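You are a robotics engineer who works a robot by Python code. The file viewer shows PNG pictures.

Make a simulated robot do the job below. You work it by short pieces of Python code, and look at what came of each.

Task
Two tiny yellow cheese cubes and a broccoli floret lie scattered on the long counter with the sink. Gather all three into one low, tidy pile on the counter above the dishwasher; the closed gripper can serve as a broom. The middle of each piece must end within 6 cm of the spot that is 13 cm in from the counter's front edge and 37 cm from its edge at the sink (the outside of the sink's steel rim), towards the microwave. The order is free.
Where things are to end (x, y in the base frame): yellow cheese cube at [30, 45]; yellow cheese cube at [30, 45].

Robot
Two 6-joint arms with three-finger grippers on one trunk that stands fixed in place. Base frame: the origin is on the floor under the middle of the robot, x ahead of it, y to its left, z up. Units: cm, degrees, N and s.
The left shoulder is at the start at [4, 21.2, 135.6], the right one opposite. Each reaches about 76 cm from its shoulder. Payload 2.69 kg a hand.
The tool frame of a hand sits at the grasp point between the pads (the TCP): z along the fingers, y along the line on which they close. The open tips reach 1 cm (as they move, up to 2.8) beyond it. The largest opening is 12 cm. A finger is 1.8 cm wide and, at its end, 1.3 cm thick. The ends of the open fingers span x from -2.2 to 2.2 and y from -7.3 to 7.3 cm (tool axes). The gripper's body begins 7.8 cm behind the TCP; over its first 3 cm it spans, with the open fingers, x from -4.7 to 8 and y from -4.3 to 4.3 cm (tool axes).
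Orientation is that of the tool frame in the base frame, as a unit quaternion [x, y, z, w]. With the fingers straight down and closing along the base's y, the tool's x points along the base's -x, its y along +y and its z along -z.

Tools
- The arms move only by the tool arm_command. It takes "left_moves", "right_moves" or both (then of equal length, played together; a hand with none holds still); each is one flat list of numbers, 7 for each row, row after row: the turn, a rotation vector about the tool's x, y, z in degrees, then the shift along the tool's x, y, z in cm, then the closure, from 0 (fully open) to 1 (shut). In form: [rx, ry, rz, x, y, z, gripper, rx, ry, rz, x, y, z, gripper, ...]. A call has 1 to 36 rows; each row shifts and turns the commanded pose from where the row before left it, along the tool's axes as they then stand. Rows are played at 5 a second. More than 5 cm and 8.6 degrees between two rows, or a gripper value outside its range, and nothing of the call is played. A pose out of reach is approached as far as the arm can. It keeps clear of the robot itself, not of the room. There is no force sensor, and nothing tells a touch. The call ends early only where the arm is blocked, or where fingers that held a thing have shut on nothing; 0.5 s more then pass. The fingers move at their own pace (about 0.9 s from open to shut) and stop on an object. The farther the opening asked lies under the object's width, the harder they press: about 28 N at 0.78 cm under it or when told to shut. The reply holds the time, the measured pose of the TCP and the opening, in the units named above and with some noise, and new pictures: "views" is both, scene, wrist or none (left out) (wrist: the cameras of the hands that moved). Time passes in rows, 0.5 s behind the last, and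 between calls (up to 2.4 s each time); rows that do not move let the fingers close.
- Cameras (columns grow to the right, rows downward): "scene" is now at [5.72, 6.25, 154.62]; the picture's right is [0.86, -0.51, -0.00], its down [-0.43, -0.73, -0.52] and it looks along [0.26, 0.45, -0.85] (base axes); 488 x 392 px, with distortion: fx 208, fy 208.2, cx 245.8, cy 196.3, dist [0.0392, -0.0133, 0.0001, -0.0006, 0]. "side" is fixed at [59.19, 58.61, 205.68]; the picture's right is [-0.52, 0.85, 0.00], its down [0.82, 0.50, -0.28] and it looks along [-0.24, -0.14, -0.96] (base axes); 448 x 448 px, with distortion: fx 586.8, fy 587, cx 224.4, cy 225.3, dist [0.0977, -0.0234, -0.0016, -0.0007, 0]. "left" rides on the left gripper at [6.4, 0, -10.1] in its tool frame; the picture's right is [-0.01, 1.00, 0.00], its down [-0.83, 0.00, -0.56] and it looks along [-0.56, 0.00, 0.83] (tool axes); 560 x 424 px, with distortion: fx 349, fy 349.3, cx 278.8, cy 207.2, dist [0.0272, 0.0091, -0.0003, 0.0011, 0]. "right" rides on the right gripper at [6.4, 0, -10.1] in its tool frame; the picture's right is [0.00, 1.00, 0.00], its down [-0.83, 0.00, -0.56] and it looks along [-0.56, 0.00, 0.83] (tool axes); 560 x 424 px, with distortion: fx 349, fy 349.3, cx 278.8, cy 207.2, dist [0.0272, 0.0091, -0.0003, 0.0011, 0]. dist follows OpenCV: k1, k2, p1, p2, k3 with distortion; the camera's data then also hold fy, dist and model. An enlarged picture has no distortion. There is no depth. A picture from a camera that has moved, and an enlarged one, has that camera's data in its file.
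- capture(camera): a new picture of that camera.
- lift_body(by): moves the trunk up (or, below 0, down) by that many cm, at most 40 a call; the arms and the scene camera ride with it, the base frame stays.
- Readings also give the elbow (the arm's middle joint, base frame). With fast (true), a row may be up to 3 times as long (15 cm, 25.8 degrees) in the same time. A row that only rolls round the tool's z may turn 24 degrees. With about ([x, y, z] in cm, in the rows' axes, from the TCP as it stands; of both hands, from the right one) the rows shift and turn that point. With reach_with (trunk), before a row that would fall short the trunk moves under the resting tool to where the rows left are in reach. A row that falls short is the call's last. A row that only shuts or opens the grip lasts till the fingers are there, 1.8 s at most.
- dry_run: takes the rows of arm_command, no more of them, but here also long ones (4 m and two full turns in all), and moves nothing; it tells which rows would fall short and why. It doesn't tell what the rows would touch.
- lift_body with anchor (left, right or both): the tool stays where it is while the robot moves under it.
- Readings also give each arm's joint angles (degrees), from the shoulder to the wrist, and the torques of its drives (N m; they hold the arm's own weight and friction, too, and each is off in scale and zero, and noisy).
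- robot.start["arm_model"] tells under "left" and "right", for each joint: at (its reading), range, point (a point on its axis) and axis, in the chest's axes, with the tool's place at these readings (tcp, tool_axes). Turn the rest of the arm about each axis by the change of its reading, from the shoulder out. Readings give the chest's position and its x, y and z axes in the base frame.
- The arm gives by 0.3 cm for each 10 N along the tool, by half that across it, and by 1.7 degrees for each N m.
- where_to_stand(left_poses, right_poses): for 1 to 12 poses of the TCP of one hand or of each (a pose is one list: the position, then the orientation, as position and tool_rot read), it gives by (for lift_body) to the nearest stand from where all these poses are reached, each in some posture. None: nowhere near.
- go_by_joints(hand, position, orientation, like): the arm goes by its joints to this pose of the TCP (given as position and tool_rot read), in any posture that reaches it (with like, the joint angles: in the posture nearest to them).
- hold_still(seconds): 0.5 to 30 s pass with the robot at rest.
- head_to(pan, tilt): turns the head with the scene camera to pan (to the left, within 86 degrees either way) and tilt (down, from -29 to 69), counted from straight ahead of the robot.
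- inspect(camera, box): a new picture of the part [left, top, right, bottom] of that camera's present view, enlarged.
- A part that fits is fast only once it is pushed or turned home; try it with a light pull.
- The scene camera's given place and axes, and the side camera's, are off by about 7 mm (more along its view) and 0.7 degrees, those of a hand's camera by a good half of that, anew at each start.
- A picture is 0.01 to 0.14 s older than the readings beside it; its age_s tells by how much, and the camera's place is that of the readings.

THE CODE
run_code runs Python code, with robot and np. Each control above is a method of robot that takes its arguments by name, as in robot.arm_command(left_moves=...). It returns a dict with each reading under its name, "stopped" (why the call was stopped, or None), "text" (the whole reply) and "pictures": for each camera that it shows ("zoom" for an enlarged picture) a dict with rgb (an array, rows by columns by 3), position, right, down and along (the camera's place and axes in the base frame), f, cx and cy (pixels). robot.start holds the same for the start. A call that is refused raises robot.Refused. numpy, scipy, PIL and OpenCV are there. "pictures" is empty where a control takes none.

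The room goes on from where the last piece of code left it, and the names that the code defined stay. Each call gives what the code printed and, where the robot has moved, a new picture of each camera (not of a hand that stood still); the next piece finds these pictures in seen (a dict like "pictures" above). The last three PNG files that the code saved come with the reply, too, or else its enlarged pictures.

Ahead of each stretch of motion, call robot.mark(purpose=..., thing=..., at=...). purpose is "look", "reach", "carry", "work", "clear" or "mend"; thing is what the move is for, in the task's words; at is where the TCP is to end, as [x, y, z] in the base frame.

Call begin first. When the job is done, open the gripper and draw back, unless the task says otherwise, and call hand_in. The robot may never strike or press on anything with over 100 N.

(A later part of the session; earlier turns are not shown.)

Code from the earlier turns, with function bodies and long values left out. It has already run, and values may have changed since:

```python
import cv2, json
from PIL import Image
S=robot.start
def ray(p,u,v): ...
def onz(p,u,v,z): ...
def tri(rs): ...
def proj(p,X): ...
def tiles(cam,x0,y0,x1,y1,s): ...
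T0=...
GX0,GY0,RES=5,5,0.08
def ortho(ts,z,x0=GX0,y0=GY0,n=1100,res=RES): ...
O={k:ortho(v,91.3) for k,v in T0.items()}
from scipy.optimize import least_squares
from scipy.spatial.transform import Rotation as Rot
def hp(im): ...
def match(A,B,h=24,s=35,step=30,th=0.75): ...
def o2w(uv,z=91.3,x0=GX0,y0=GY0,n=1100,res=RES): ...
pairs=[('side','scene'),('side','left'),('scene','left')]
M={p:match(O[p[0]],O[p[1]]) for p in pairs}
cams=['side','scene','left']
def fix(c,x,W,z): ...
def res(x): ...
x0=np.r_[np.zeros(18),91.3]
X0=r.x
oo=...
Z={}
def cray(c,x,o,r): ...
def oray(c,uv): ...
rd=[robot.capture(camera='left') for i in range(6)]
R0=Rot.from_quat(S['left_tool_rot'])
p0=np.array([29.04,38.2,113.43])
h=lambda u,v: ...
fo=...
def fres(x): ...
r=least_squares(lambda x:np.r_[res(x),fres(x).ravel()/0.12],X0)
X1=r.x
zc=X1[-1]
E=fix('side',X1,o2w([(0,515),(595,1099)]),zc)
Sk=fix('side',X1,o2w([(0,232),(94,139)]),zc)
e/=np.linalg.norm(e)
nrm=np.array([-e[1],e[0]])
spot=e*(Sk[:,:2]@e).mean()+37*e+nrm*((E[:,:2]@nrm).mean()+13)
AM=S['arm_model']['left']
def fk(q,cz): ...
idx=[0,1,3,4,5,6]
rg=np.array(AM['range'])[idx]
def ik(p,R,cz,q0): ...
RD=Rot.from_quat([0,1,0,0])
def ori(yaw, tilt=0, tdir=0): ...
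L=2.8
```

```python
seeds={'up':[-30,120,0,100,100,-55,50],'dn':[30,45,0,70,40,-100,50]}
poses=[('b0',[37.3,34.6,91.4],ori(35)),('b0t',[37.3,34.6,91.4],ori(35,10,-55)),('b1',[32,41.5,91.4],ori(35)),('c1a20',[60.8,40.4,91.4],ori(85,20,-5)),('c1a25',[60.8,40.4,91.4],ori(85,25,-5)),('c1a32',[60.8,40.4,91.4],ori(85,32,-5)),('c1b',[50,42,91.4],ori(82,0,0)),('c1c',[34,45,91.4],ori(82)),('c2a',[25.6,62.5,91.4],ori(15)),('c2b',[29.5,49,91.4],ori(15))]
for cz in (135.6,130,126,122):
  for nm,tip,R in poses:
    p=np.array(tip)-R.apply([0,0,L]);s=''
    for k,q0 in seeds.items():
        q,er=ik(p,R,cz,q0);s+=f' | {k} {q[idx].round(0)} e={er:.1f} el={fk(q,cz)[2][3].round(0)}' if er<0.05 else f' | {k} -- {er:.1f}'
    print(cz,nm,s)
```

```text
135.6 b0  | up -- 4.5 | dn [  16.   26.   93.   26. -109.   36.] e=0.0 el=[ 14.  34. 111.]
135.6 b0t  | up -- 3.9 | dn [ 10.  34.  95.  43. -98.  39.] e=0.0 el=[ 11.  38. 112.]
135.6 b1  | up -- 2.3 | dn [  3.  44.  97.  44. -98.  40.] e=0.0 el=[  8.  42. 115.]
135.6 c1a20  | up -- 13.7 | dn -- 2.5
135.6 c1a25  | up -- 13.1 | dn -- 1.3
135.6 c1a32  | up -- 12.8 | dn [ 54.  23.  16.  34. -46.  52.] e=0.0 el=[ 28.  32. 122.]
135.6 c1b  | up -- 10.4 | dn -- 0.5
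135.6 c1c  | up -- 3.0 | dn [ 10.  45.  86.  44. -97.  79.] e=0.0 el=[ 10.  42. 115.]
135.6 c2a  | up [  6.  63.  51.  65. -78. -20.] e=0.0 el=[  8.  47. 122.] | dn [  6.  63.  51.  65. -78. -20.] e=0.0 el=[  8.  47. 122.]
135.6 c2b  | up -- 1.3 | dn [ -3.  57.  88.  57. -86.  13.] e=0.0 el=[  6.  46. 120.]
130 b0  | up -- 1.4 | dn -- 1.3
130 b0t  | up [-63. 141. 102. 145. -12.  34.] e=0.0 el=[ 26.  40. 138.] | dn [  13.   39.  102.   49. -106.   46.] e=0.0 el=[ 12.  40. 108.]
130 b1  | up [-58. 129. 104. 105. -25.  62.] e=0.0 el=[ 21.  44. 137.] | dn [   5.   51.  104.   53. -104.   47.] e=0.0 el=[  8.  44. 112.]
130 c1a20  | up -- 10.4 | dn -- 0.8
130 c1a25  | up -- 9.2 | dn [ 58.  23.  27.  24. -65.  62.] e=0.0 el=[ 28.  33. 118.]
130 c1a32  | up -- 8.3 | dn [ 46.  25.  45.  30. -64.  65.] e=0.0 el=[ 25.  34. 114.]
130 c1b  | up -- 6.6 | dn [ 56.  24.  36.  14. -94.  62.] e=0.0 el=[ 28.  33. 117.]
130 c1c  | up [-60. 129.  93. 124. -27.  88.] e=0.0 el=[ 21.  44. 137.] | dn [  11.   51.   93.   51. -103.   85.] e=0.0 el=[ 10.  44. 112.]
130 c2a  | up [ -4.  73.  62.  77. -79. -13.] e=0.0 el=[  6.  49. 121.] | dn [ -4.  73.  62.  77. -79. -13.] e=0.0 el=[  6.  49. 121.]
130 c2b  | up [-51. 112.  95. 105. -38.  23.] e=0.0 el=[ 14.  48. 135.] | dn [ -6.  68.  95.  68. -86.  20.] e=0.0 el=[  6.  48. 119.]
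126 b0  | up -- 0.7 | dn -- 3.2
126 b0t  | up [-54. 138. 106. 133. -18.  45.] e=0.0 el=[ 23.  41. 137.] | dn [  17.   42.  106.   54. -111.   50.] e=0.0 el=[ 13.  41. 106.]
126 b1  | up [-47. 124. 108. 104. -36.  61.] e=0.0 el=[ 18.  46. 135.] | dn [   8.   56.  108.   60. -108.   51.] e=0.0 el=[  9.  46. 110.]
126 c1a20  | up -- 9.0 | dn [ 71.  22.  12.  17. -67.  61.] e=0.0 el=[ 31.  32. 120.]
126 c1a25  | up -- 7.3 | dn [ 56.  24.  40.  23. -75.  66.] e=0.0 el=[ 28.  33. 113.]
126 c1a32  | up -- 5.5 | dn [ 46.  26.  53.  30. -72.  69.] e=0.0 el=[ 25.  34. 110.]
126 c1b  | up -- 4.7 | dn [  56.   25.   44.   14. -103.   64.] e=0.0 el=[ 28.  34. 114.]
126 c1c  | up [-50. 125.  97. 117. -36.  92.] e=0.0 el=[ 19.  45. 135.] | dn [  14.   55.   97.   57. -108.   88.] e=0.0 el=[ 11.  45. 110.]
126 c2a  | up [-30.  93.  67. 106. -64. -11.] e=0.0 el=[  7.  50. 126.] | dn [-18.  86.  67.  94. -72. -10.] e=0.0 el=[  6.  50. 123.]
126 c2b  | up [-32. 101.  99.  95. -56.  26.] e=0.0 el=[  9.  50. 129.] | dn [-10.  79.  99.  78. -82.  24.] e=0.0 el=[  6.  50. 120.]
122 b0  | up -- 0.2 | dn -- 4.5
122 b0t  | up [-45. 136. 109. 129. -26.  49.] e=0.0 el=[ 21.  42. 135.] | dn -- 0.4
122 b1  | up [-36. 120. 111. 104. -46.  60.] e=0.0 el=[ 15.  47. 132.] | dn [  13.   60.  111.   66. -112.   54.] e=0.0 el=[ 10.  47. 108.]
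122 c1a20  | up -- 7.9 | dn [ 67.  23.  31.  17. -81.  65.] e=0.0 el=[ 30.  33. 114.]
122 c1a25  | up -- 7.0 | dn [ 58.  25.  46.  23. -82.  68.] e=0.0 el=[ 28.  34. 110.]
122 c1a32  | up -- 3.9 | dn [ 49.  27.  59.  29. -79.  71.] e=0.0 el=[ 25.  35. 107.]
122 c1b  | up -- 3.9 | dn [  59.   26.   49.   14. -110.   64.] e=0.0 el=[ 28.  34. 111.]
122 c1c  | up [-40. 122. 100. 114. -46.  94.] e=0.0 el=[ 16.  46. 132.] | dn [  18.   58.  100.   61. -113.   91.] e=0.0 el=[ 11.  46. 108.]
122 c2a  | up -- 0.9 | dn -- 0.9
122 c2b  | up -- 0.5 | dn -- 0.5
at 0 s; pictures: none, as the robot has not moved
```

```python
ZC=91.0
B=np.array([34.8,38.25]);C1=np.array([57.39,40.92]);C2=np.array([26.46,59.16])
Bg=np.array([30.5,44.2]);db=(Bg-B)/np.linalg.norm(Bg-B);yb=np.degrees(np.arctan2(-db[0],db[1]));b0=B-4.4*db
print(yb,b0)
for z in (106,104,102,99,96,94):
    q1,er=ik(np.r_[b0,z],ori(yb),135.6,seeds['dn']);print(z,q1,er)
for tl in (5,10):
  for z in (106,104,102,99):
    q1,er=ik(np.r_[b0,z],ori(yb,tl,-30),135.6,seeds['dn']);print(tl,z,q1,er)
q1,er=ik(np.r_[b0,102],ori(yb,8,-30),135.6,seeds['dn'])
for s in np.linspace(0,1,9):
    p,R,pts=fk(np.array(AM['at'])*(1-s)+q1*s,135.6);print(p,R[:,2],pts[3])
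```

```text
35.85522834621569 [37.38 34.68]
106 [  17.23   42.93    0.    109.4    51.27 -115.     52.09] 3.9808202994698507
104 [  17.22   38.77    0.    106.4    45.4  -115.     48.47] 3.2539139072638257
102 [  17.51   34.77    0.    103.31   39.62 -115.     45.1 ] 2.3791240383540155
99 [  18.     29.66    0.     99.25   32.05 -115.     41.14] 0.781303890680484
96 [  16.97   26.88    0.     95.53   27.78 -111.89   38.55] 6.0887239842928776e-12
94 [  15.9    25.69    0.     92.49   26.04 -108.15   37.  ] 1.7603875275454355e-14
5 106 [  18.23   42.17    0.    110.45   51.52 -115.     53.14] 1.899974195834213
5 104 [  17.77   38.63    0.    108.2    46.49 -115.     50.15] 1.1799530870090453
5 102 [  17.51   35.23    0.    105.93   41.61 -115.     47.37] 0.346465304451226
5 99 [  15.44   32.56    0.    102.64   37.3  -111.33   44.21] 1.1539510656627238e-13
10 106 [  18.66   41.92    0.    111.83   52.16 -114.22   54.46] 4.0694600364946296e-14
10 104 [  16.19   40.64    0.    110.37   49.58 -111.31   52.4 ] 2.991934007520724e-14
10 102 [  14.05   39.18    0.    108.59   47.02 -108.42   50.25] 1.7305666292969034e-12
10 99 [  11.41   36.77    0.    105.33   43.31 -104.05   46.93] 9.198035941710786e-13
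[ 29.05  38.17 113.45] [ 0. -0. -1.] [  9.61  48.48 145.26]
[ 30.07  39.82 112.53] [ 0.06  0.   -1.  ] [  7.99  49.87 141.18]
[ 31.06  41.08 111.3 ] [ 0.11  0.   -0.99] [  6.94  50.51 136.78]
[ 32.04  41.83 109.8 ] [ 0.14  0.01 -0.99] [  6.52  50.38 132.24]
[ 33.05  41.95 108.11] [ 0.16  0.   -0.99] [  6.75  49.48 127.75]
[ 34.09  41.35 106.33] [ 0.17 -0.   -0.99] [  7.59  47.84 123.51]
[ 35.18  39.94 104.62] [ 0.17 -0.02 -0.99] [  8.98  45.5  119.69]
[ 36.29  37.72 103.12] [ 0.15 -0.04 -0.99] [ 10.82  42.52 116.45]
[ 37.38  34.68 102.  ] [ 0.12 -0.07 -0.99] [ 13.    38.98 113.91]
at 0 s; pictures: none, as the robot has not moved
```

```python
from scipy.spatial.transform import Slerp
def show(r): print({k:r[k] for k in ('stopped','clock','left_position','left_tool_rot','left_grip_width','left_joint angles','left_joint torques','chest position')})
def mkrows(ps):
    p,R=CUR;rows=[]
    for p2,R2,g in ps:
        rows+=list(np.degrees((R.inv()*R2).as_rotvec()))+list(R.inv().apply(np.array(p2)-p))+[g];p,R=np.array(p2),R2
    return [float(x) for x in rows]
def play(ps,**k):
    global CUR
    r=robot.arm_command(left_moves=mkrows(ps),**k);CUR=(np.array(ps[-1][0]),ps[-1][1]);show(r)
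    print('cmd',CUR[0],'rot err',np.degrees((CUR[1].inv()*Rot.from_quat(r['left_tool_rot'])).as_rotvec()))
    return r
robot.mark(purpose='reach',thing='broccoli floret',at=[float(b0[0]),float(b0[1]),95.6])
Ra=ori(yb,8,-30)
r=robot.go_by_joints(hand='left',position=[float(b0[0]),float(b0[1]),102.5],orientation=[float(x) for x in Ra.as_quat()],like=[float(x) for x in q1]);show(r)
CUR=(np.r_[b0,102.5],Ra)
if r['stopped'] is None and np.linalg.norm(np.array(r['left_position'])-CUR[0])<0.6:
    sl=Slerp([0,1],Rot.concatenate([Ra,ori(yb)]))
    zs=[102.0,101.3,100.5,99.7,98.9,98.0,97.1,96.2,95.6]
    r=play([(np.r_[b0,z],sl((102.5-z)/6.9001),1.0) for z in zs])
```

```text
{'stopped': None, 'clock': 2.3, 'left_position': [37.38, 34.69, 102.37], 'left_tool_rot': [-0.307, 0.949, -0.053, 0.046], 'left_grip_width': 12.0, 'left_joint angles': [16.3, 37.8, 0.0, 108.0, 45.4, -112.4, 49.6], 'left_joint torques': [6.89, 6.27, -0.02, 3.05, 0.01, 0.2, 0.01], 'chest position': [-0.01, 0.1, 135.53]}
{'stopped': None, 'clock': 4.5, 'left_position': [37.4, 34.66, 95.51], 'left_tool_rot': [-0.306, 0.952, 0.0, 0.0], 'left_grip_width': 0.0, 'left_joint angles': [16.8, 26.7, 0.0, 95.0, 27.4, -111.3, 38.1], 'left_joint torques': [6.78, 4.69, 0.05, 4.24, -0.06, -0.08, 0.05], 'chest position': [0.01, 0.09, 135.53]}
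cmd [37.38 34.68 95.6 ] rot err [-0.    0.    0.22]
at 4 s; pictures: scene, left, side
```

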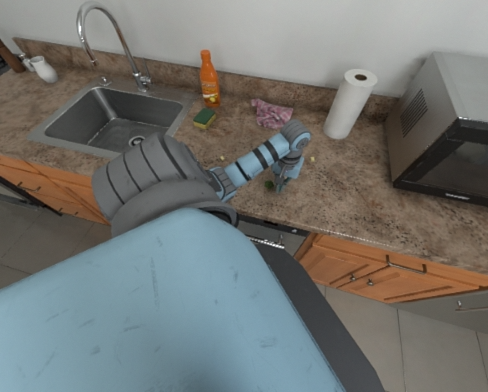

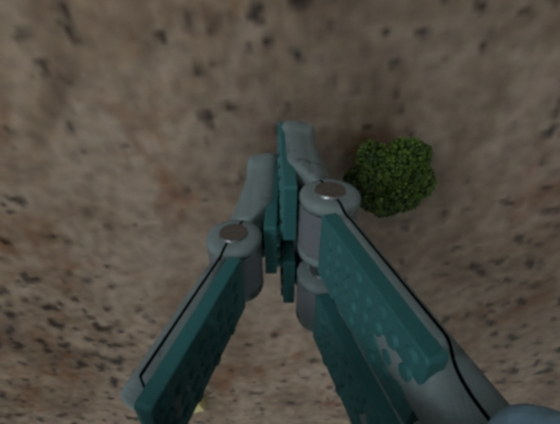

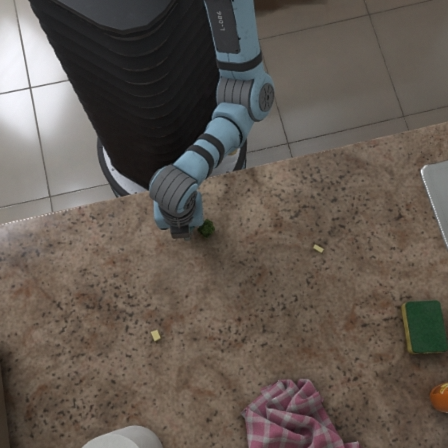

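```python
rl=r
Z['a']=robot.inspect(camera='scene',box=[255,160,305,205])['pictures']['zoom']
Z['b']=robot.inspect(camera='left',box=[220,100,360,205])['pictures']['zoom']
for nm in 'ab': Image.fromarray(cv2.resize(Z[nm]['rgb'],None,fx=2,fy=2,interpolation=cv2.INTER_CUBIC)).save(nm+'.png')
def corr(p,c,Rt=None):
    i=cams.index(c);dt=X1[6*i:6*i+3];dR=Rot.from_rotvec(np.radians(X1[6*i+3:6*i+6]))
    if c=='left':
        Q=Rt*R0.inv();dt=Q.apply(dt+np.array(S['left_position'])-p0);dR=Q*dR*Q.inv()
    q=dict(p);q['position']=p['position']+dt
    for k in('right','down','along'):q[k]=dR.apply(np.array(p[k]))
    return q
SIDE=[corr(t,'side') for t in T0['side']]
def handcam_fit(rl,size=24):
    Rt=Rot.from_quat(rl['left_tool_rot'])
    p=corr(robot.inspect(camera='left',box=[0,0,560,424])['pictures']['zoom'],'left',Rt)
    c=onz(p,280,200,zc);n=500;x0,y0=c[0]-20,c[1]-20
    A=ortho([p],zc,x0,y0,n);Bm=ortho(SIDE,zc,x0,y0,n)
    m=match(A,Bm,h=18,s=12,step=12,th=0.8)
    a=o2w(m[:,:2],zc,x0,y0,n);b=o2w(m[:,2:],zc,x0,y0,n)
    def f(x):
        r=Rot.from_rotvec(np.radians(x[3:])).apply(a-p['position']);o=p['position']+x[:3]
        return np.r_[((o+r*((zc-o[2])/r[:,2])[:,None])-b)[:,:2].ravel()/0.05,x[3:]/0.2]
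    s=least_squares(f,np.zeros(6),loss='soft_l1');print('n',len(m),'offset',s.x,np.median(abs(s.fun)))
    return p,s.x
pl,dx=handcam_fit(rl)
```

```text
n 209 offset [ 0.09  0.1  -0.01 -0.07  0.15  0.  ] 0.07594924446777895
at 4 s; pictures: a.png, b.png
```

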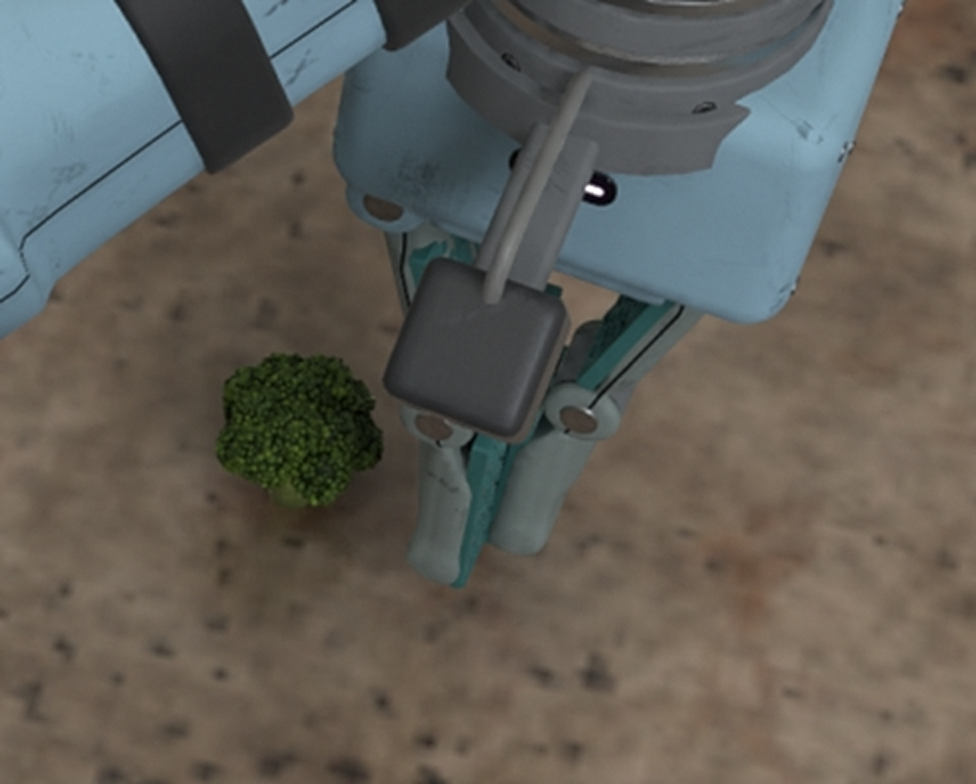

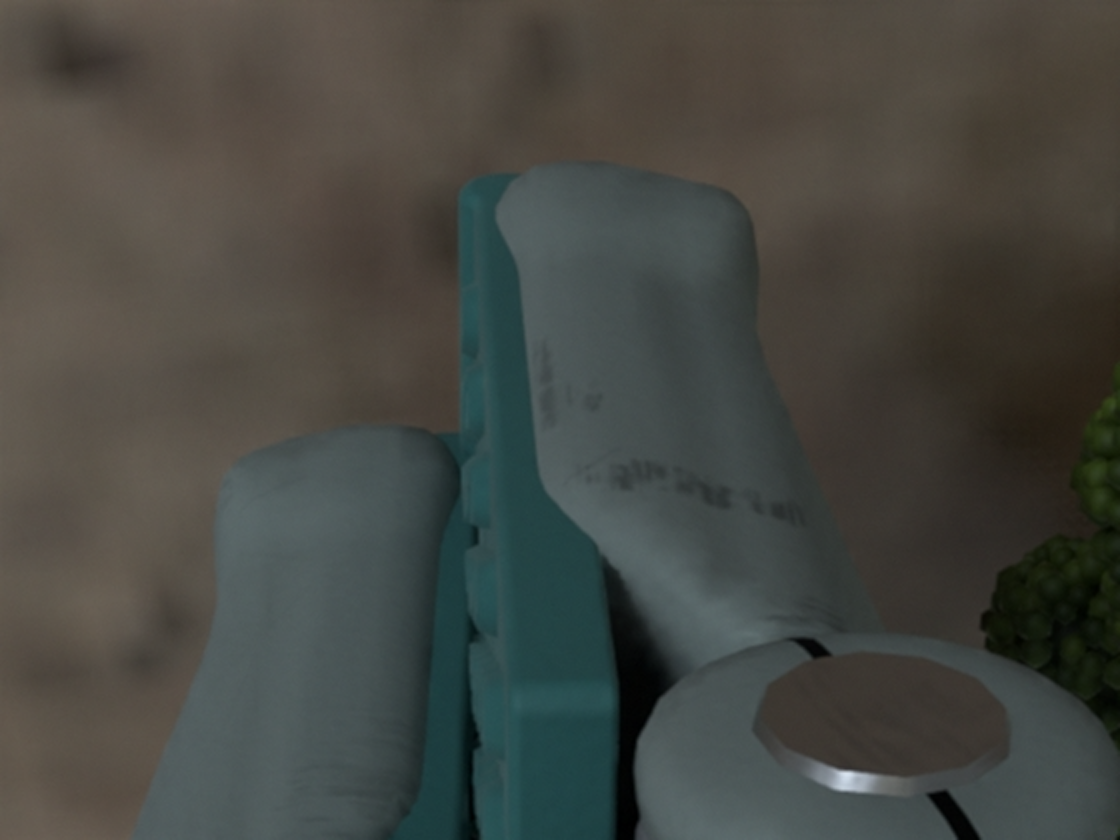

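```python
Rt=Rot.from_quat(rl['left_tool_rot']);pt=np.array(rl['left_position'])
pa=corr(Z['a'],'scene');pb=corr(Z['b'],'left',Rt)
x,e_=tri([ray(pa,*h(465,587)),ray(pb,*h(462,176))]);print(x,e_,Rt.inv().apply(x-pt))
for uv,xx in (((462,176),2.2),((458,433),.9),((752,205),2.1)):
    o,r_=ray(pb,*h(*uv));o=Rt.inv().apply(o-pt);r_=Rt.inv().apply(r_);print(o+r_*(xx-o[0])/r_[0])
print(proj(pa,pt+Rt.apply([[2.2,0,2.8],[2.2,0,2.5],[2.2,0,2.2]]))*2)
print('stem',onz(pa,*h(290,495),91.1))
```

```text
[35.45 33.26 93.39] [0.02, 0.02] [2.4  0.   2.12]
[2.2  0.02 2.69]
[ 0.9  -0.01  2.67]
[2.1  1.36 2.56]
[[462.4  597.2 ]
 [464.51 589.19]
 [466.63 581.11]]
stem [34.69 38.01 91.1 ]
at 4 s; pictures: none, as the robot has not moved
```

```python
L=2.7
b1=Bg-2.9*db
robot.mark(purpose='work',thing='broccoli floret',at=[float(b1[0]),float(b1[1]),94.1])
ps=[(np.r_[b0+s*db,z],ori(yb),1.0) for s,z in [(0.1,95.0),(0.3,94.45),(0.7,94.15),(1.1,94.1),(1.5,94.1),(2.0,94.1),(2.5,94.1),(3.0,94.1),(3.5,94.1),(4.0,94.1),(4.5,94.1),(5.0,94.1)]]
rl=play(ps)
Z['a']=robot.inspect(camera='scene',box=[235,150,305,206])['pictures']['zoom']
```

```text
{'stopped': None, 'clock': 7.4, 'left_position': [34.45, 38.68, 94.15], 'left_tool_rot': [-0.306, 0.952, 0.001, 0.001], 'left_grip_width': 0.0, 'left_joint angles': [9.4, 35.9, 0.0, 95.5, 36.4, -103.8, 39.0], 'left_joint torques': [6.38, 6.44, -0.21, 3.83, -0.11, -0.02, 0.01], 'chest position': [-0.01, 0.09, 135.53]}
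cmd [34.45 38.74 94.1 ] rot err [-0.07 -0.14  0.22]
at 7 s; pictures: scene, left, side, 050_zoom.png
```

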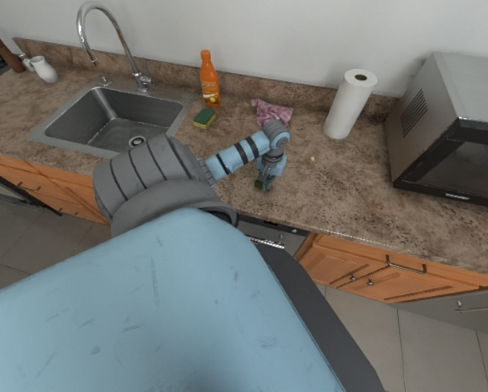

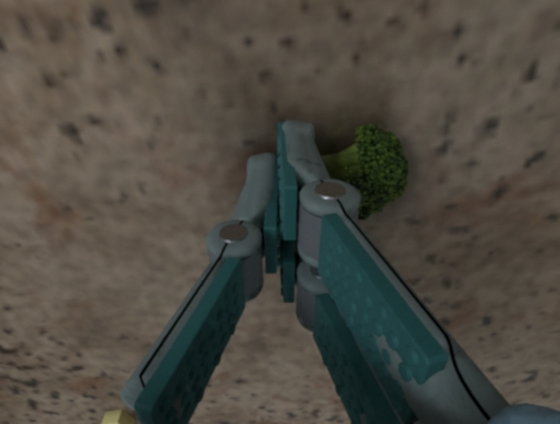

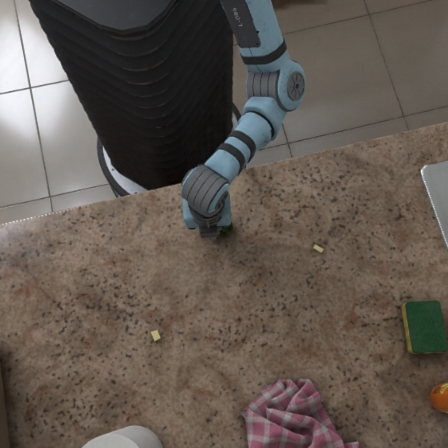

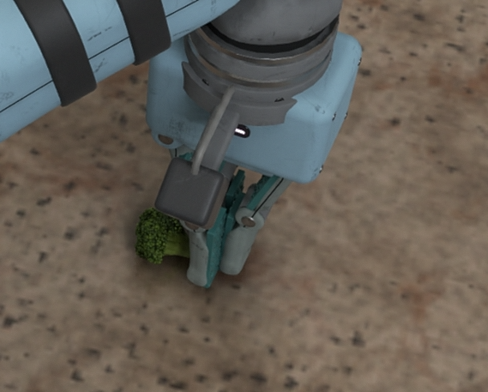

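```python
Rt=Rot.from_quat(rl['left_tool_rot']);pt=np.array(rl['left_position'])
pl=corr(seen['left'],'left',Rt)
x=onz(pl,372,168,92.4);print(x,Rt.inv().apply(x-pt))
b1=b0+8.3*db
robot.mark(purpose='work',thing='broccoli floret',at=[float(b1[0]),float(b1[1]),94.05])
rl=play([(np.r_[b0+s*db,94.05],ori(yb),1.0) for s in (5.5,6.1,6.7,7.3,7.9,8.3)])
Z['b']=robot.inspect(camera='left',box=[250,100,450,250])['pictures']['zoom']
Z['a']=robot.inspect(camera='scene',box=[230,150,300,206])['pictures']['zoom']
Z['c']=robot.inspect(camera='side',box=[200,190,280,270])['pictures']['zoom']
```

```text
[31.64 41.02 92.4 ] [0.92 3.54 1.75]
{'stopped': None, 'clock': 9.0, 'left_position': [32.6, 41.46, 93.99], 'left_tool_rot': [-0.306, 0.952, 0.001, 0.001], 'left_grip_width': 0.0, 'left_joint angles': [4.8, 42.9, 0.0, 95.7, 43.3, -98.9, 39.7], 'left_joint torques': [5.23, 8.12, -0.06, 3.35, -0.03, -0.02, 0.03], 'chest position': [-0.0, 0.09, 135.53]}
cmd [32.52 41.41 94.05] rot err [-0.07 -0.14  0.22]
at 9 s; pictures: scene, left, side, 053_zoom.png, 054_zoom.png, 055_zoom.png
```

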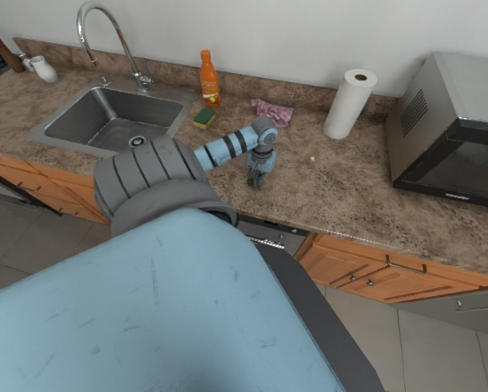

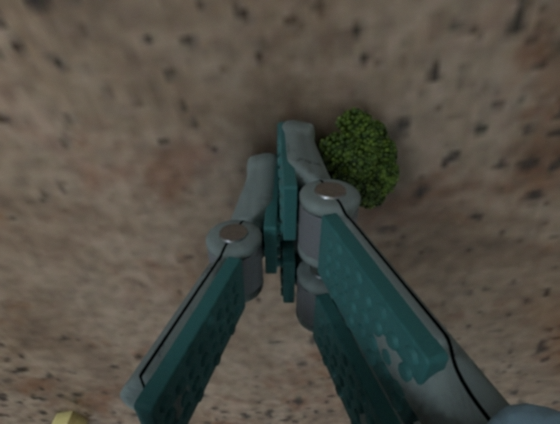

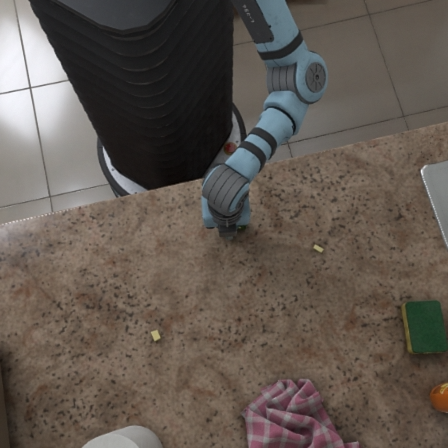

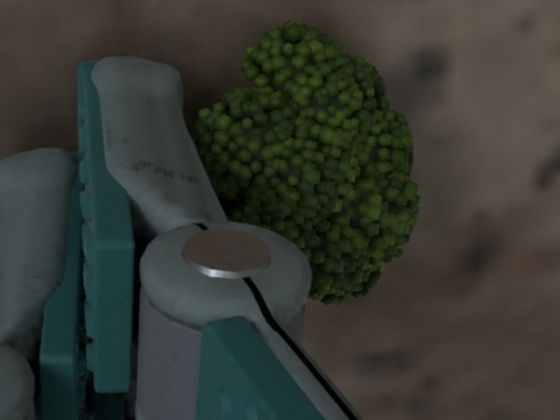

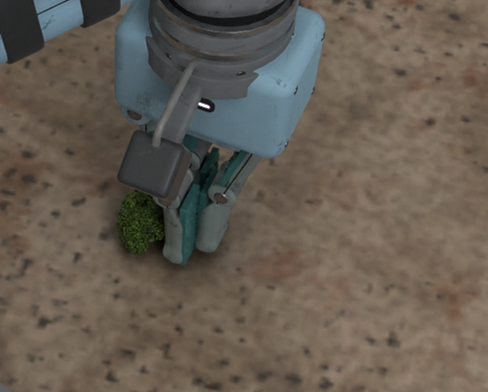

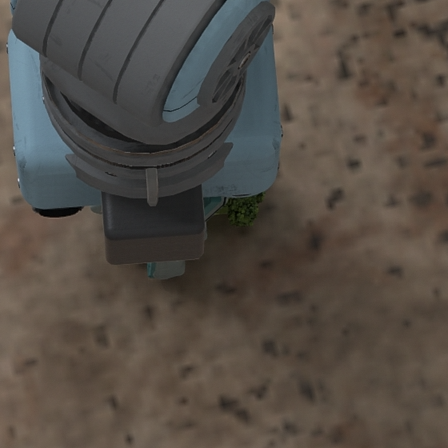

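```python
from scipy.interpolate import PchipInterpolator as PC
def dirv(y): return np.array([-np.sin(np.radians(y)),np.cos(np.radians(y))])
y2=197
c2a=C2-3.6*dirv(y2)
# path of the piece: gentle arc; hand follows 2.2 cm behind along its own heading
def sweep2(n=14,total=12.9):
    out=[];p=C2.copy()
    for i in range(1,n+1):
        s=i/n;p=p+dirv(197-14*s)*total/n;yaw=197-29*s
        out.append((np.r_[p-2.2*dirv(yaw),93.92],ori(yaw),1.0))
    print('piece end',p);return out
pS=CUR[0]
key=[(0,*pS,yb),(1,*(pS[:2]-0.6*db),94.4,yb),(2,*(pS[:2]-1.0*db),95.8,yb),(4,*(pS[:2]+[1.2,0.3]),98.6,yb+12),(8,33.2,47.5,100,yb+45.6),(14,29.5,57.5,99.3,yb+96),(19,26.0,62.3,97.6,yb+138),(21,25.5,62.7,96.3,yb+154),(23,*c2a,94.8,y2)]
key=np.array(key);f=PC(key[:,0],key[:,1:])
go2=[(f(i)[:3],ori(f(i)[3]),1.0) for i in range(1,24)]
q=np.array(rl['left_joint angles'])
sw=sweep2()
for p,R,g in go2+sw:
    q,er=ik(p,R,135.55,q);print(p,q[idx].round(0),round(er,2))
print(robot.dry_run(left_moves=mkrows(go2+sw[1::2]))['text'])
```

```text
piece end [28.58 46.47]
[32.87 40.92 94.4 ] [   6.   42.   96.   43. -100.   40.] 0.0
[33.1 40.6 95.8] [   7.   43.   98.   44. -103.   42.] 0.0
[33.47 40.96 97.4 ] [   8.   44.   99.   46. -105.   47.] 0.0
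[33.72 41.71 98.6 ] [  10.   46.   99.   48. -106.   54.] 0.0
[33.67 42.76 99.16] [  10.   48.   98.   50. -105.   61.] 0.0
[33.56 44.22 99.6 ] [  10.   51.   96.   52. -103.   69.] 0.0
[33.4  45.87 99.89] [   9.   53.   93.   54. -101.   76.] 0.0
[ 33.2  47.5 100. ] [   9.   56.   91.   56. -100.   82.] 0.0
[32.88 49.14 99.97] [  9.  58.  88.  57. -97.  88.] 0.0
[32.35 50.93 99.9 ] [  8.  60.  84.  59. -95.  93.] 0.0
[31.69 52.75 99.78] [  7.  62.  81.  61. -92.  99.] 0.0
[30.95 54.52 99.64] [  6.  64.  78.  63. -90. 104.] 0.0
[30.2  56.13 99.47] [  5.  65.  74.  65. -88. 109.] 0.0
[29.5 57.5 99.3] [  4.  66.  71.  66. -86. 115.] 0.0
[28.77 58.72 99.09] [  3.  67.  68.  68. -85. 120.] 0.0
[27.96 59.91 98.8 ] [  2.  68.  65.  69. -83. 126.] 0.0
[27.17 60.97 98.45] [  2.  68.  63.  70. -82. 132.] 0.0
[26.48 61.8  98.05] [  2.  68.  60.  70. -81. 138.] 0.0
[26.  62.3 97.6] [  1.  68.  58.  70. -80. 144.] 0.0
[25.68 62.58 97.01] [  2.  67.  57.  70. -79. 152.] 0.0
[25.5 62.7 96.3] [  2.  66.  55.  69. -79. 158.] 0.0
[25.43 62.69 95.58] [  3.  65.  54.  68. -78. 161.] 0.0
[25.41 62.6  94.8 ] [  4.  64.  53.  66. -78. 163.] 0.0
[26.15 60.4  93.92] [  1.  63.  59.  66. -77. 167.] 0.0
[26.46 59.53 93.92] [ -0.  63.  62.  66. -77. 167.] 0.0
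[26.76 58.65 93.92] [ -1.  63.  65.  66. -78. 168.] 0.0
[27.05 57.77 93.92] [ -2.  63.  67.  65. -78. 168.] 0.0
[27.32 56.88 93.92] [ -3.  63.  70.  65. -78. 168.] 0.0
[27.57 55.98 93.92] [ -3.  62.  72.  64. -79. 169.] 0.0
[27.81 55.08 93.92] [ -4.  62.  75.  64. -79. 169.] 0.0
[28.04 54.17 93.92] [ -4.  62.  77.  63. -80. 169.] 0.0
[28.25 53.26 93.92] [ -4.  61.  79.  62. -80. 169.] 0.0
[28.44 52.34 93.92] [ -5.  61.  81.  61. -81. 168.] 0.0
[28.61 51.41 93.92] [ -5.  60.  83.  61. -82. 168.] 0.0
[28.77 50.49 93.92] [ -5.  59.  85.  60. -83. 168.] 0.0
[28.91 49.56 93.92] [ -5.  58.  87.  59. -84. 168.] 0.0
[29.04 48.62 93.92] [ -5.  57.  89.  58. -85. 167.] 0.0
every row is in reach
at 9 s; pictures: scene, side
```

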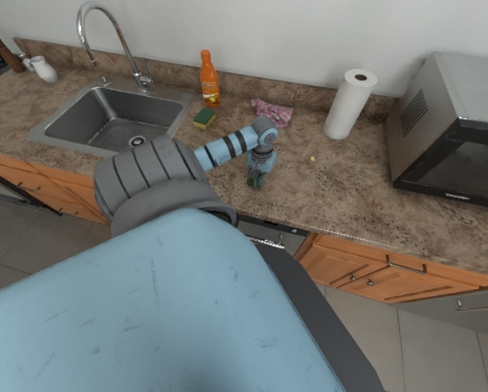

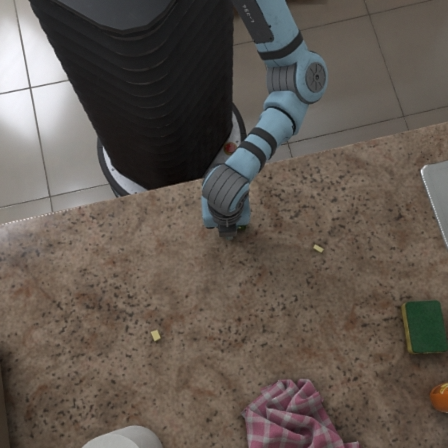

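```python
yw=np.r_[yb,yb,yb+4,np.linspace(yb+11,y2-4,19),y2]
go2=[(f(i)[:3],ori(yw[i-1]),1.0) for i in range(1,24)]
print(np.diff(yw).max())
robot.mark(purpose='reach',thing='yellow cheese cube',at=[float(c2a[0]),float(c2a[1]),94.8])
rl=play(go2)
pl,dx=handcam_fit(rl)
Z['b']=robot.inspect(camera='left',box=[250,100,450,250])['pictures']['zoom']
Z['c']=robot.inspect(camera='side',box=[200,180,340,320])['pictures']['zoom']
```

```text
8.119153980765816
{'stopped': None, 'clock': 14.0, 'left_position': [25.55, 62.52, 94.68], 'left_tool_rot': [0.989, 0.148, -0.001, 0.002], 'left_grip_width': 0.0, 'left_joint angles': [4.6, 63.8, 0.0, 52.0, 66.3, -78.2, 162.5], 'left_joint torques': [3.55, 13.61, -0.06, 1.84, -0.04, 0.04, 0.09], 'chest position': [0.01, 0.1, 135.53]}
cmd [25.41 62.6  94.8 ] rot err [-0.21 -0.15 -0.02]
n 210 offset [-0.17  0.33 -0.05 -0.04 -0.04 -0.03] 0.18658585158135566
at 14 s; pictures: scene, left, side, 060_zoom.png, 061_zoom.png, 062_zoom.png
```

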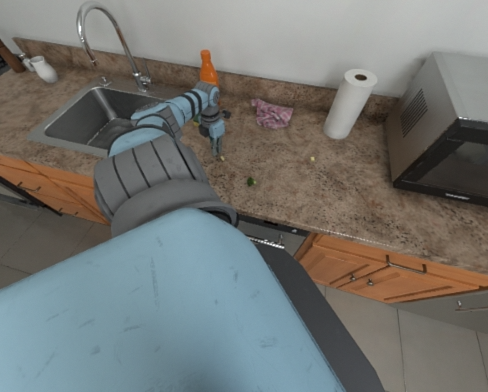

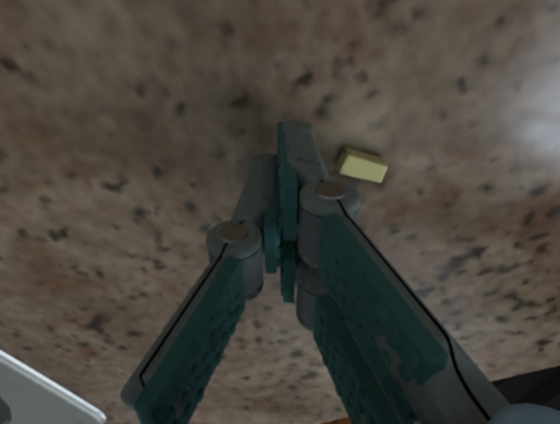

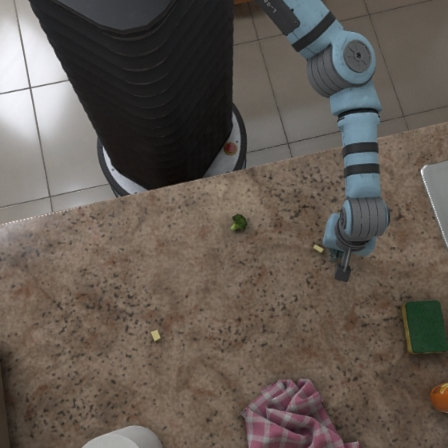

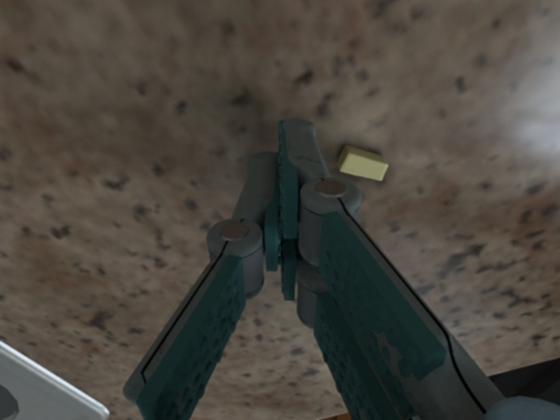

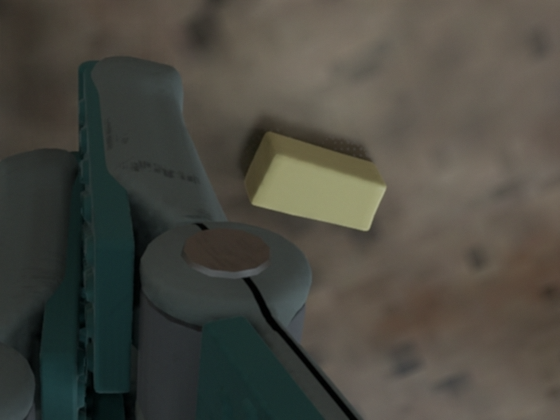

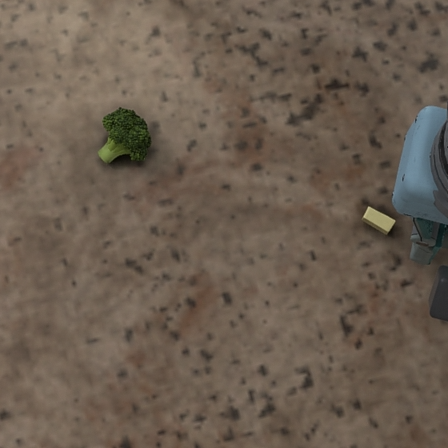

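```python
Rt=Rot.from_quat(rl['left_tool_rot']);pt=np.array(rl['left_position'])
x=onz(corr(Z['b'],'left',Rt),316,181,91.45);print('cheese',x,Rt.inv().apply(x-pt))
pc=corr(Z['c'],'side');print('crown',onz(pc,128,132,92.5),'stem',onz(pc,102,158,91.5))
sw=[(np.r_[p[:2],93.97],R,g) for p,R,g in sweep2()]
robot.mark(purpose='work',thing='yellow cheese cube',at=[float(v) for v in sw[-1][0]])
pre=[(np.r_[c2a+0.15*dirv(y2),94.3],ori(y2),1.0),(np.r_[c2a+0.6*dirv(y2),94.0],ori(y2),1.0),(np.r_[c2a+1.4*dirv(y2),93.97],ori(y2),1.0)]
rl=play(pre+sw[:8])
Z['b']=robot.inspect(camera='left',box=[250,100,450,250])['pictures']['zoom']
Z['a']=robot.inspect(camera='scene',box=[205,140,275,196])['pictures']['zoom']
Z['c']=robot.inspect(camera='side',box=[210,190,320,300])['pictures']['zoom']
```

```text
cheese [26.64 58.91 91.45] [-0.    3.76  3.24]
crown [29.9  43.19 92.5 ] stem [31.94 42.54 91.5 ]
piece end [28.58 46.47]
{'stopped': None, 'clock': 16.7, 'left_position': [27.98, 54.14, 94.4], 'left_tool_rot': [1.0, 0.006, 0.0, -0.002], 'left_grip_width': 0.0, 'left_joint angles': [-4.6, 62.4, 0.0, 77.6, 63.6, -79.7, 169.5], 'left_joint torques': [2.26, 7.21, -0.02, 2.0, 0.96, 0.16, 0.04], 'chest position': [-0.16, -0.11, 135.48]}
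cmd [28.04 54.17 93.97] rot err [ 0.23  0.   -0.26]
at 17 s; pictures: scene, left, side, 065_zoom.png, 066_zoom.png, 067_zoom.png
```

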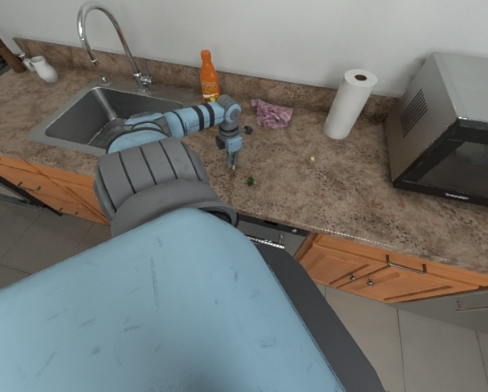

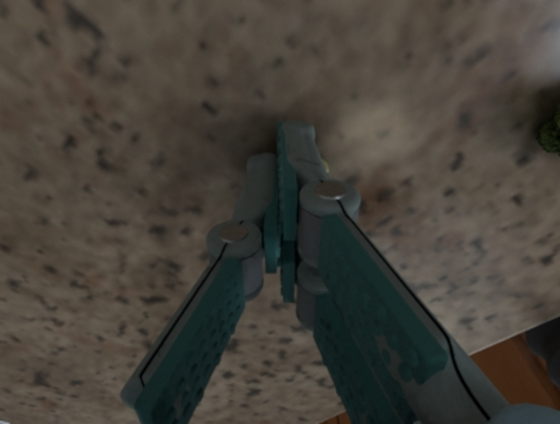

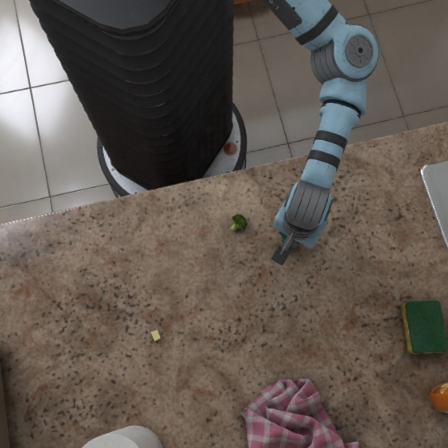

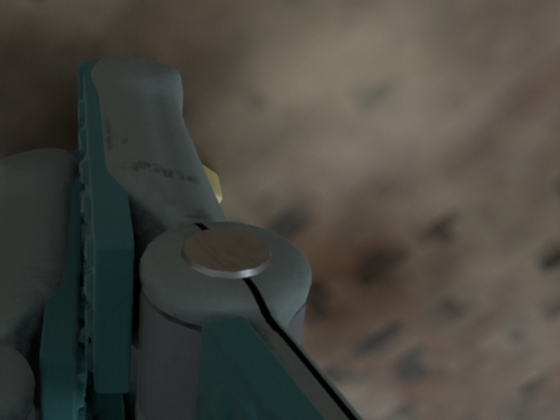

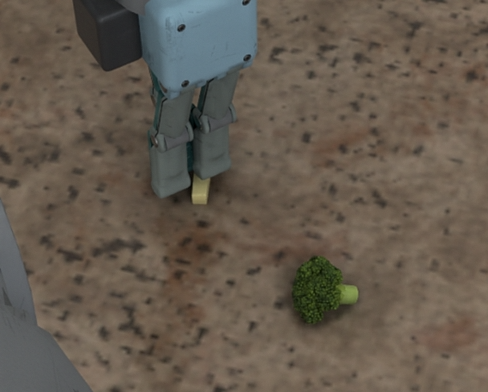

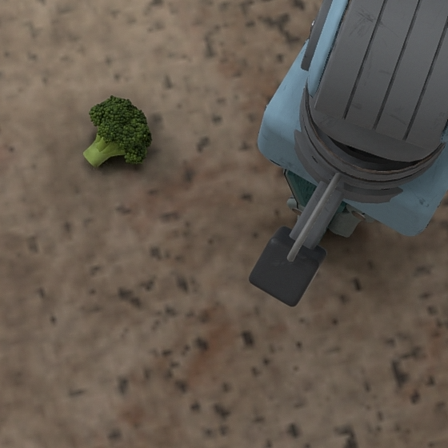

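```python
print(rl['text'])
Z['a']=robot.inspect(camera='scene',box=[218,150,250,176])['pictures']['zoom']
Z['b']=robot.inspect(camera='left',box=[270,120,370,195])['pictures']['zoom']
for nm in 'ab': Image.fromarray(cv2.resize(np.clip(Z[nm]['rgb']*1.5,0,255).astype(np.uint8),None,fx=2,fy=2,interpolation=cv2.INTER_CUBIC)).save(nm+'.png')
pl,dx=handcam_fit(rl)
print(Z['a']['position'],Z['a']['along'])
```

```text
clock: 16.7
left_position: [27.98, 54.14, 94.4]
left_tool_rot: [1.0, 0.006, 0.0, -0.002]
left_grip_width: 0.0
left_joint angles: [-4.6, 62.4, 0.0, 77.6, 63.6, -79.7, 169.5]
left_joint torques: [2.26, 7.21, -0.02, 2.0, 0.96, 0.16, 0.04]
left_elbow: [5.4, 47.16, 121.96]
right_position: [52.06, -38.85, 113.77]
right_tool_rot: [-0.001, 1.0, 0.0, 0.0]
right_grip_width: 12.0
right_joint angles: [68.3, 21.5, 0.0, 45.8, 8.6, -115.2, -16.4]
right_joint torques: [11.13, 0.74, 0.95, 3.73, 0.01, 0.03, -0.03]
right_elbow: [30.33, -31.98, 128.02]
left joints allow a turn about the tool's z of: [340.0, 0.0]
trunk travel left (down, up): [-48.3, 1.5]
chest position: [-0.16, -0.11, 135.48]
chest axes: [[1.0, 0.0, 0.0008], [0.0, 1.0, 0.0005], [-0.0008, -0.0005, 1.0]]
head pan, tilt: [59.5, 58.6]
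n 166 offset [-0.11  0.47  0.07 -0.12 -0.07 -0.05] 0.08825114168139692
[  5.58   6.17 154.55] [ 0.27  0.45 -0.85]
at 17 s; pictures: a.png, b.png
```

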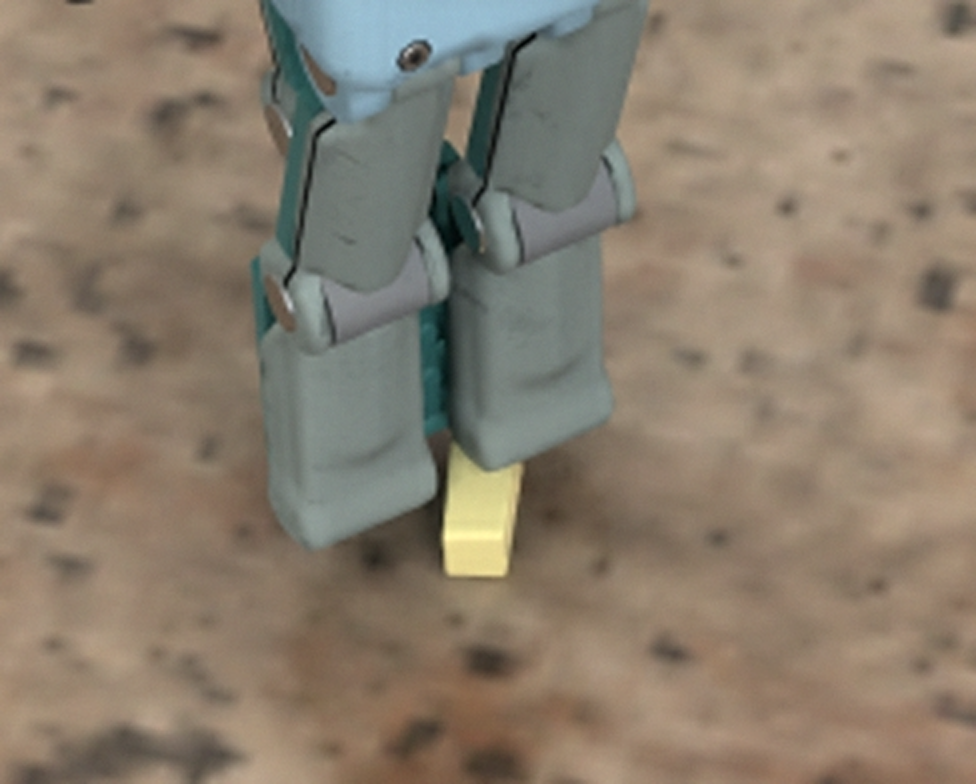

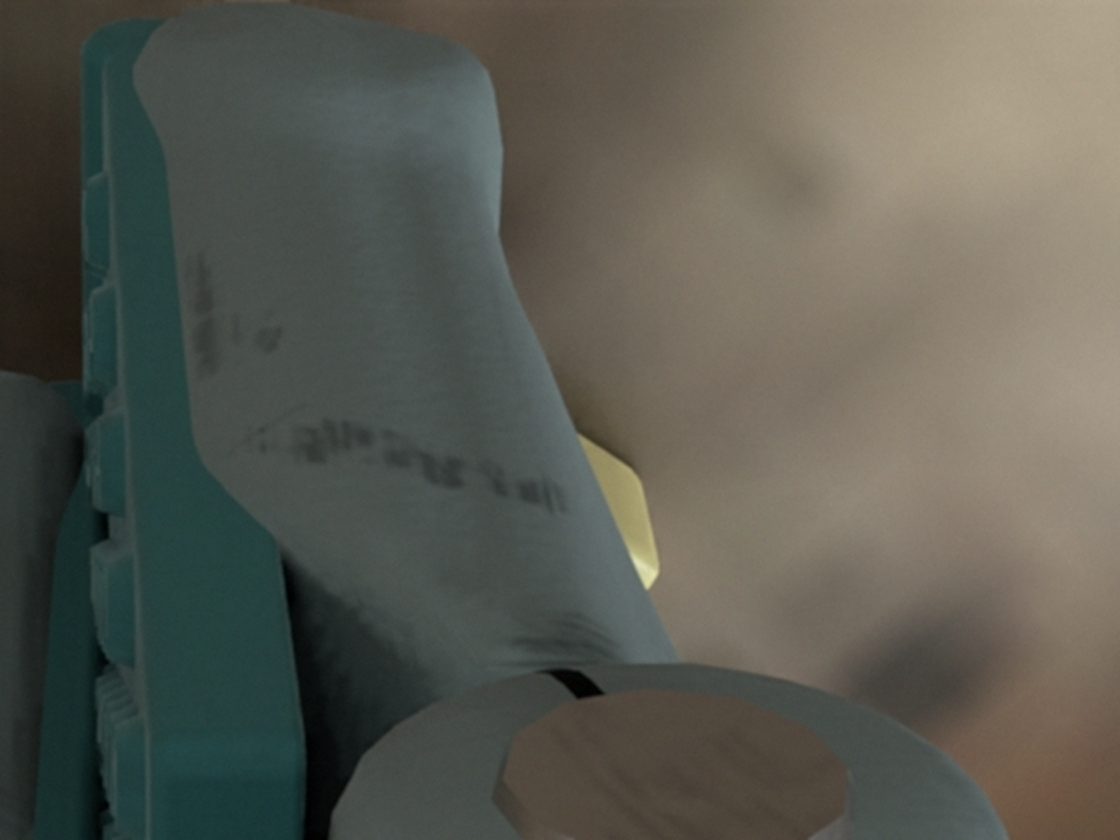

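```python
Rt=Rot.from_quat(rl['left_tool_rot']);pt=np.array(rl['left_position'])
pa=corr(Z['a'],'scene')
for uv,z in (((446,576),91),((507,576),91),((444,532),91.75),((512,530),91.75),((453,446),91.75),((522,464),91.75),((310,548),91.75),((432,500),91.75),((490,470),91.75),((610,420),91.75)):
    x=onz(pa,*h(*uv),z);print(uv,x,Rt.inv().apply(x-pt))
robot.mark(purpose='mend',thing='yellow cheese cube',at=[27.4,56.3,93.82])
rl=play([(np.array(p),ori(y),1.0) for p,y in [((28.0,54.2,94.7),180),((27.9,54.8,95.0),179),((27.6,55.8,94.9),177),((27.4,56.3,94.4),176),((27.4,56.3,94.0),176),((27.4,56.3,93.82),176)]])
pl,dx=handcam_fit(rl)
Z['a']=robot.inspect(camera='scene',box=[215,148,250,176])['pictures']['zoom']
Z['b']=robot.inspect(camera='left',box=[260,100,400,205])['pictures']['zoom']
for nm in 'ab': Image.fromarray(cv2.resize(np.clip(Z[nm]['rgb']*1.3,0,255).astype(np.uint8),None,fx=2,fy=2,interpolation=cv2.INTER_CUBIC)).save(nm+'.png')
```

```text
(446, 576) [27.47 52.53 91.  ] [-0.53  1.61  3.39]
(507, 576) [28.15 52.15 91.  ] [0.15 2.01 3.39]
(444, 532) [27.53 52.63 91.75] [-0.47  1.52  2.64]
(512, 530) [28.3  52.23 91.75] [0.3  1.93 2.64]
(453, 446) [28.3  53.83 91.75] [0.32 0.32 2.65]
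(522, 464) [28.93 53.13 91.75] [0.94 1.04 2.65]
(310, 548) [25.91 53.24 91.75] [-2.08  0.89  2.65]
(432, 500) [27.64 53.17 91.75] [-0.35  0.98  2.65]
(490, 470) [28.53 53.24 91.75] [0.53 0.92 2.65]
(610, 420) [30.28 53.22 91.75] [2.28 0.96 2.65]
{'stopped': None, 'clock': 18.2, 'left_position': [27.44, 56.28, 93.83], 'left_tool_rot': [0.999, -0.032, 0.001, 0.0], 'left_grip_width': 0.0, 'left_joint angles': [-3.7, 62.7, 0.0, 71.7, 65.0, -78.1, 159.7], 'left_joint torques': [3.88, 11.7, -0.17, 2.09, -0.07, 0.13, 0.09], 'chest position': [0.01, 0.0, 135.57]}
cmd [27.4  56.3  93.82] rot err [ 0.    0.11 -0.33]
n 167 offset [-0.26  0.28 -0.04 -0.11 -0.09 -0.  ] 0.11181484750878212
at 18 s; pictures: scene, left, side, a.png, b.png
```

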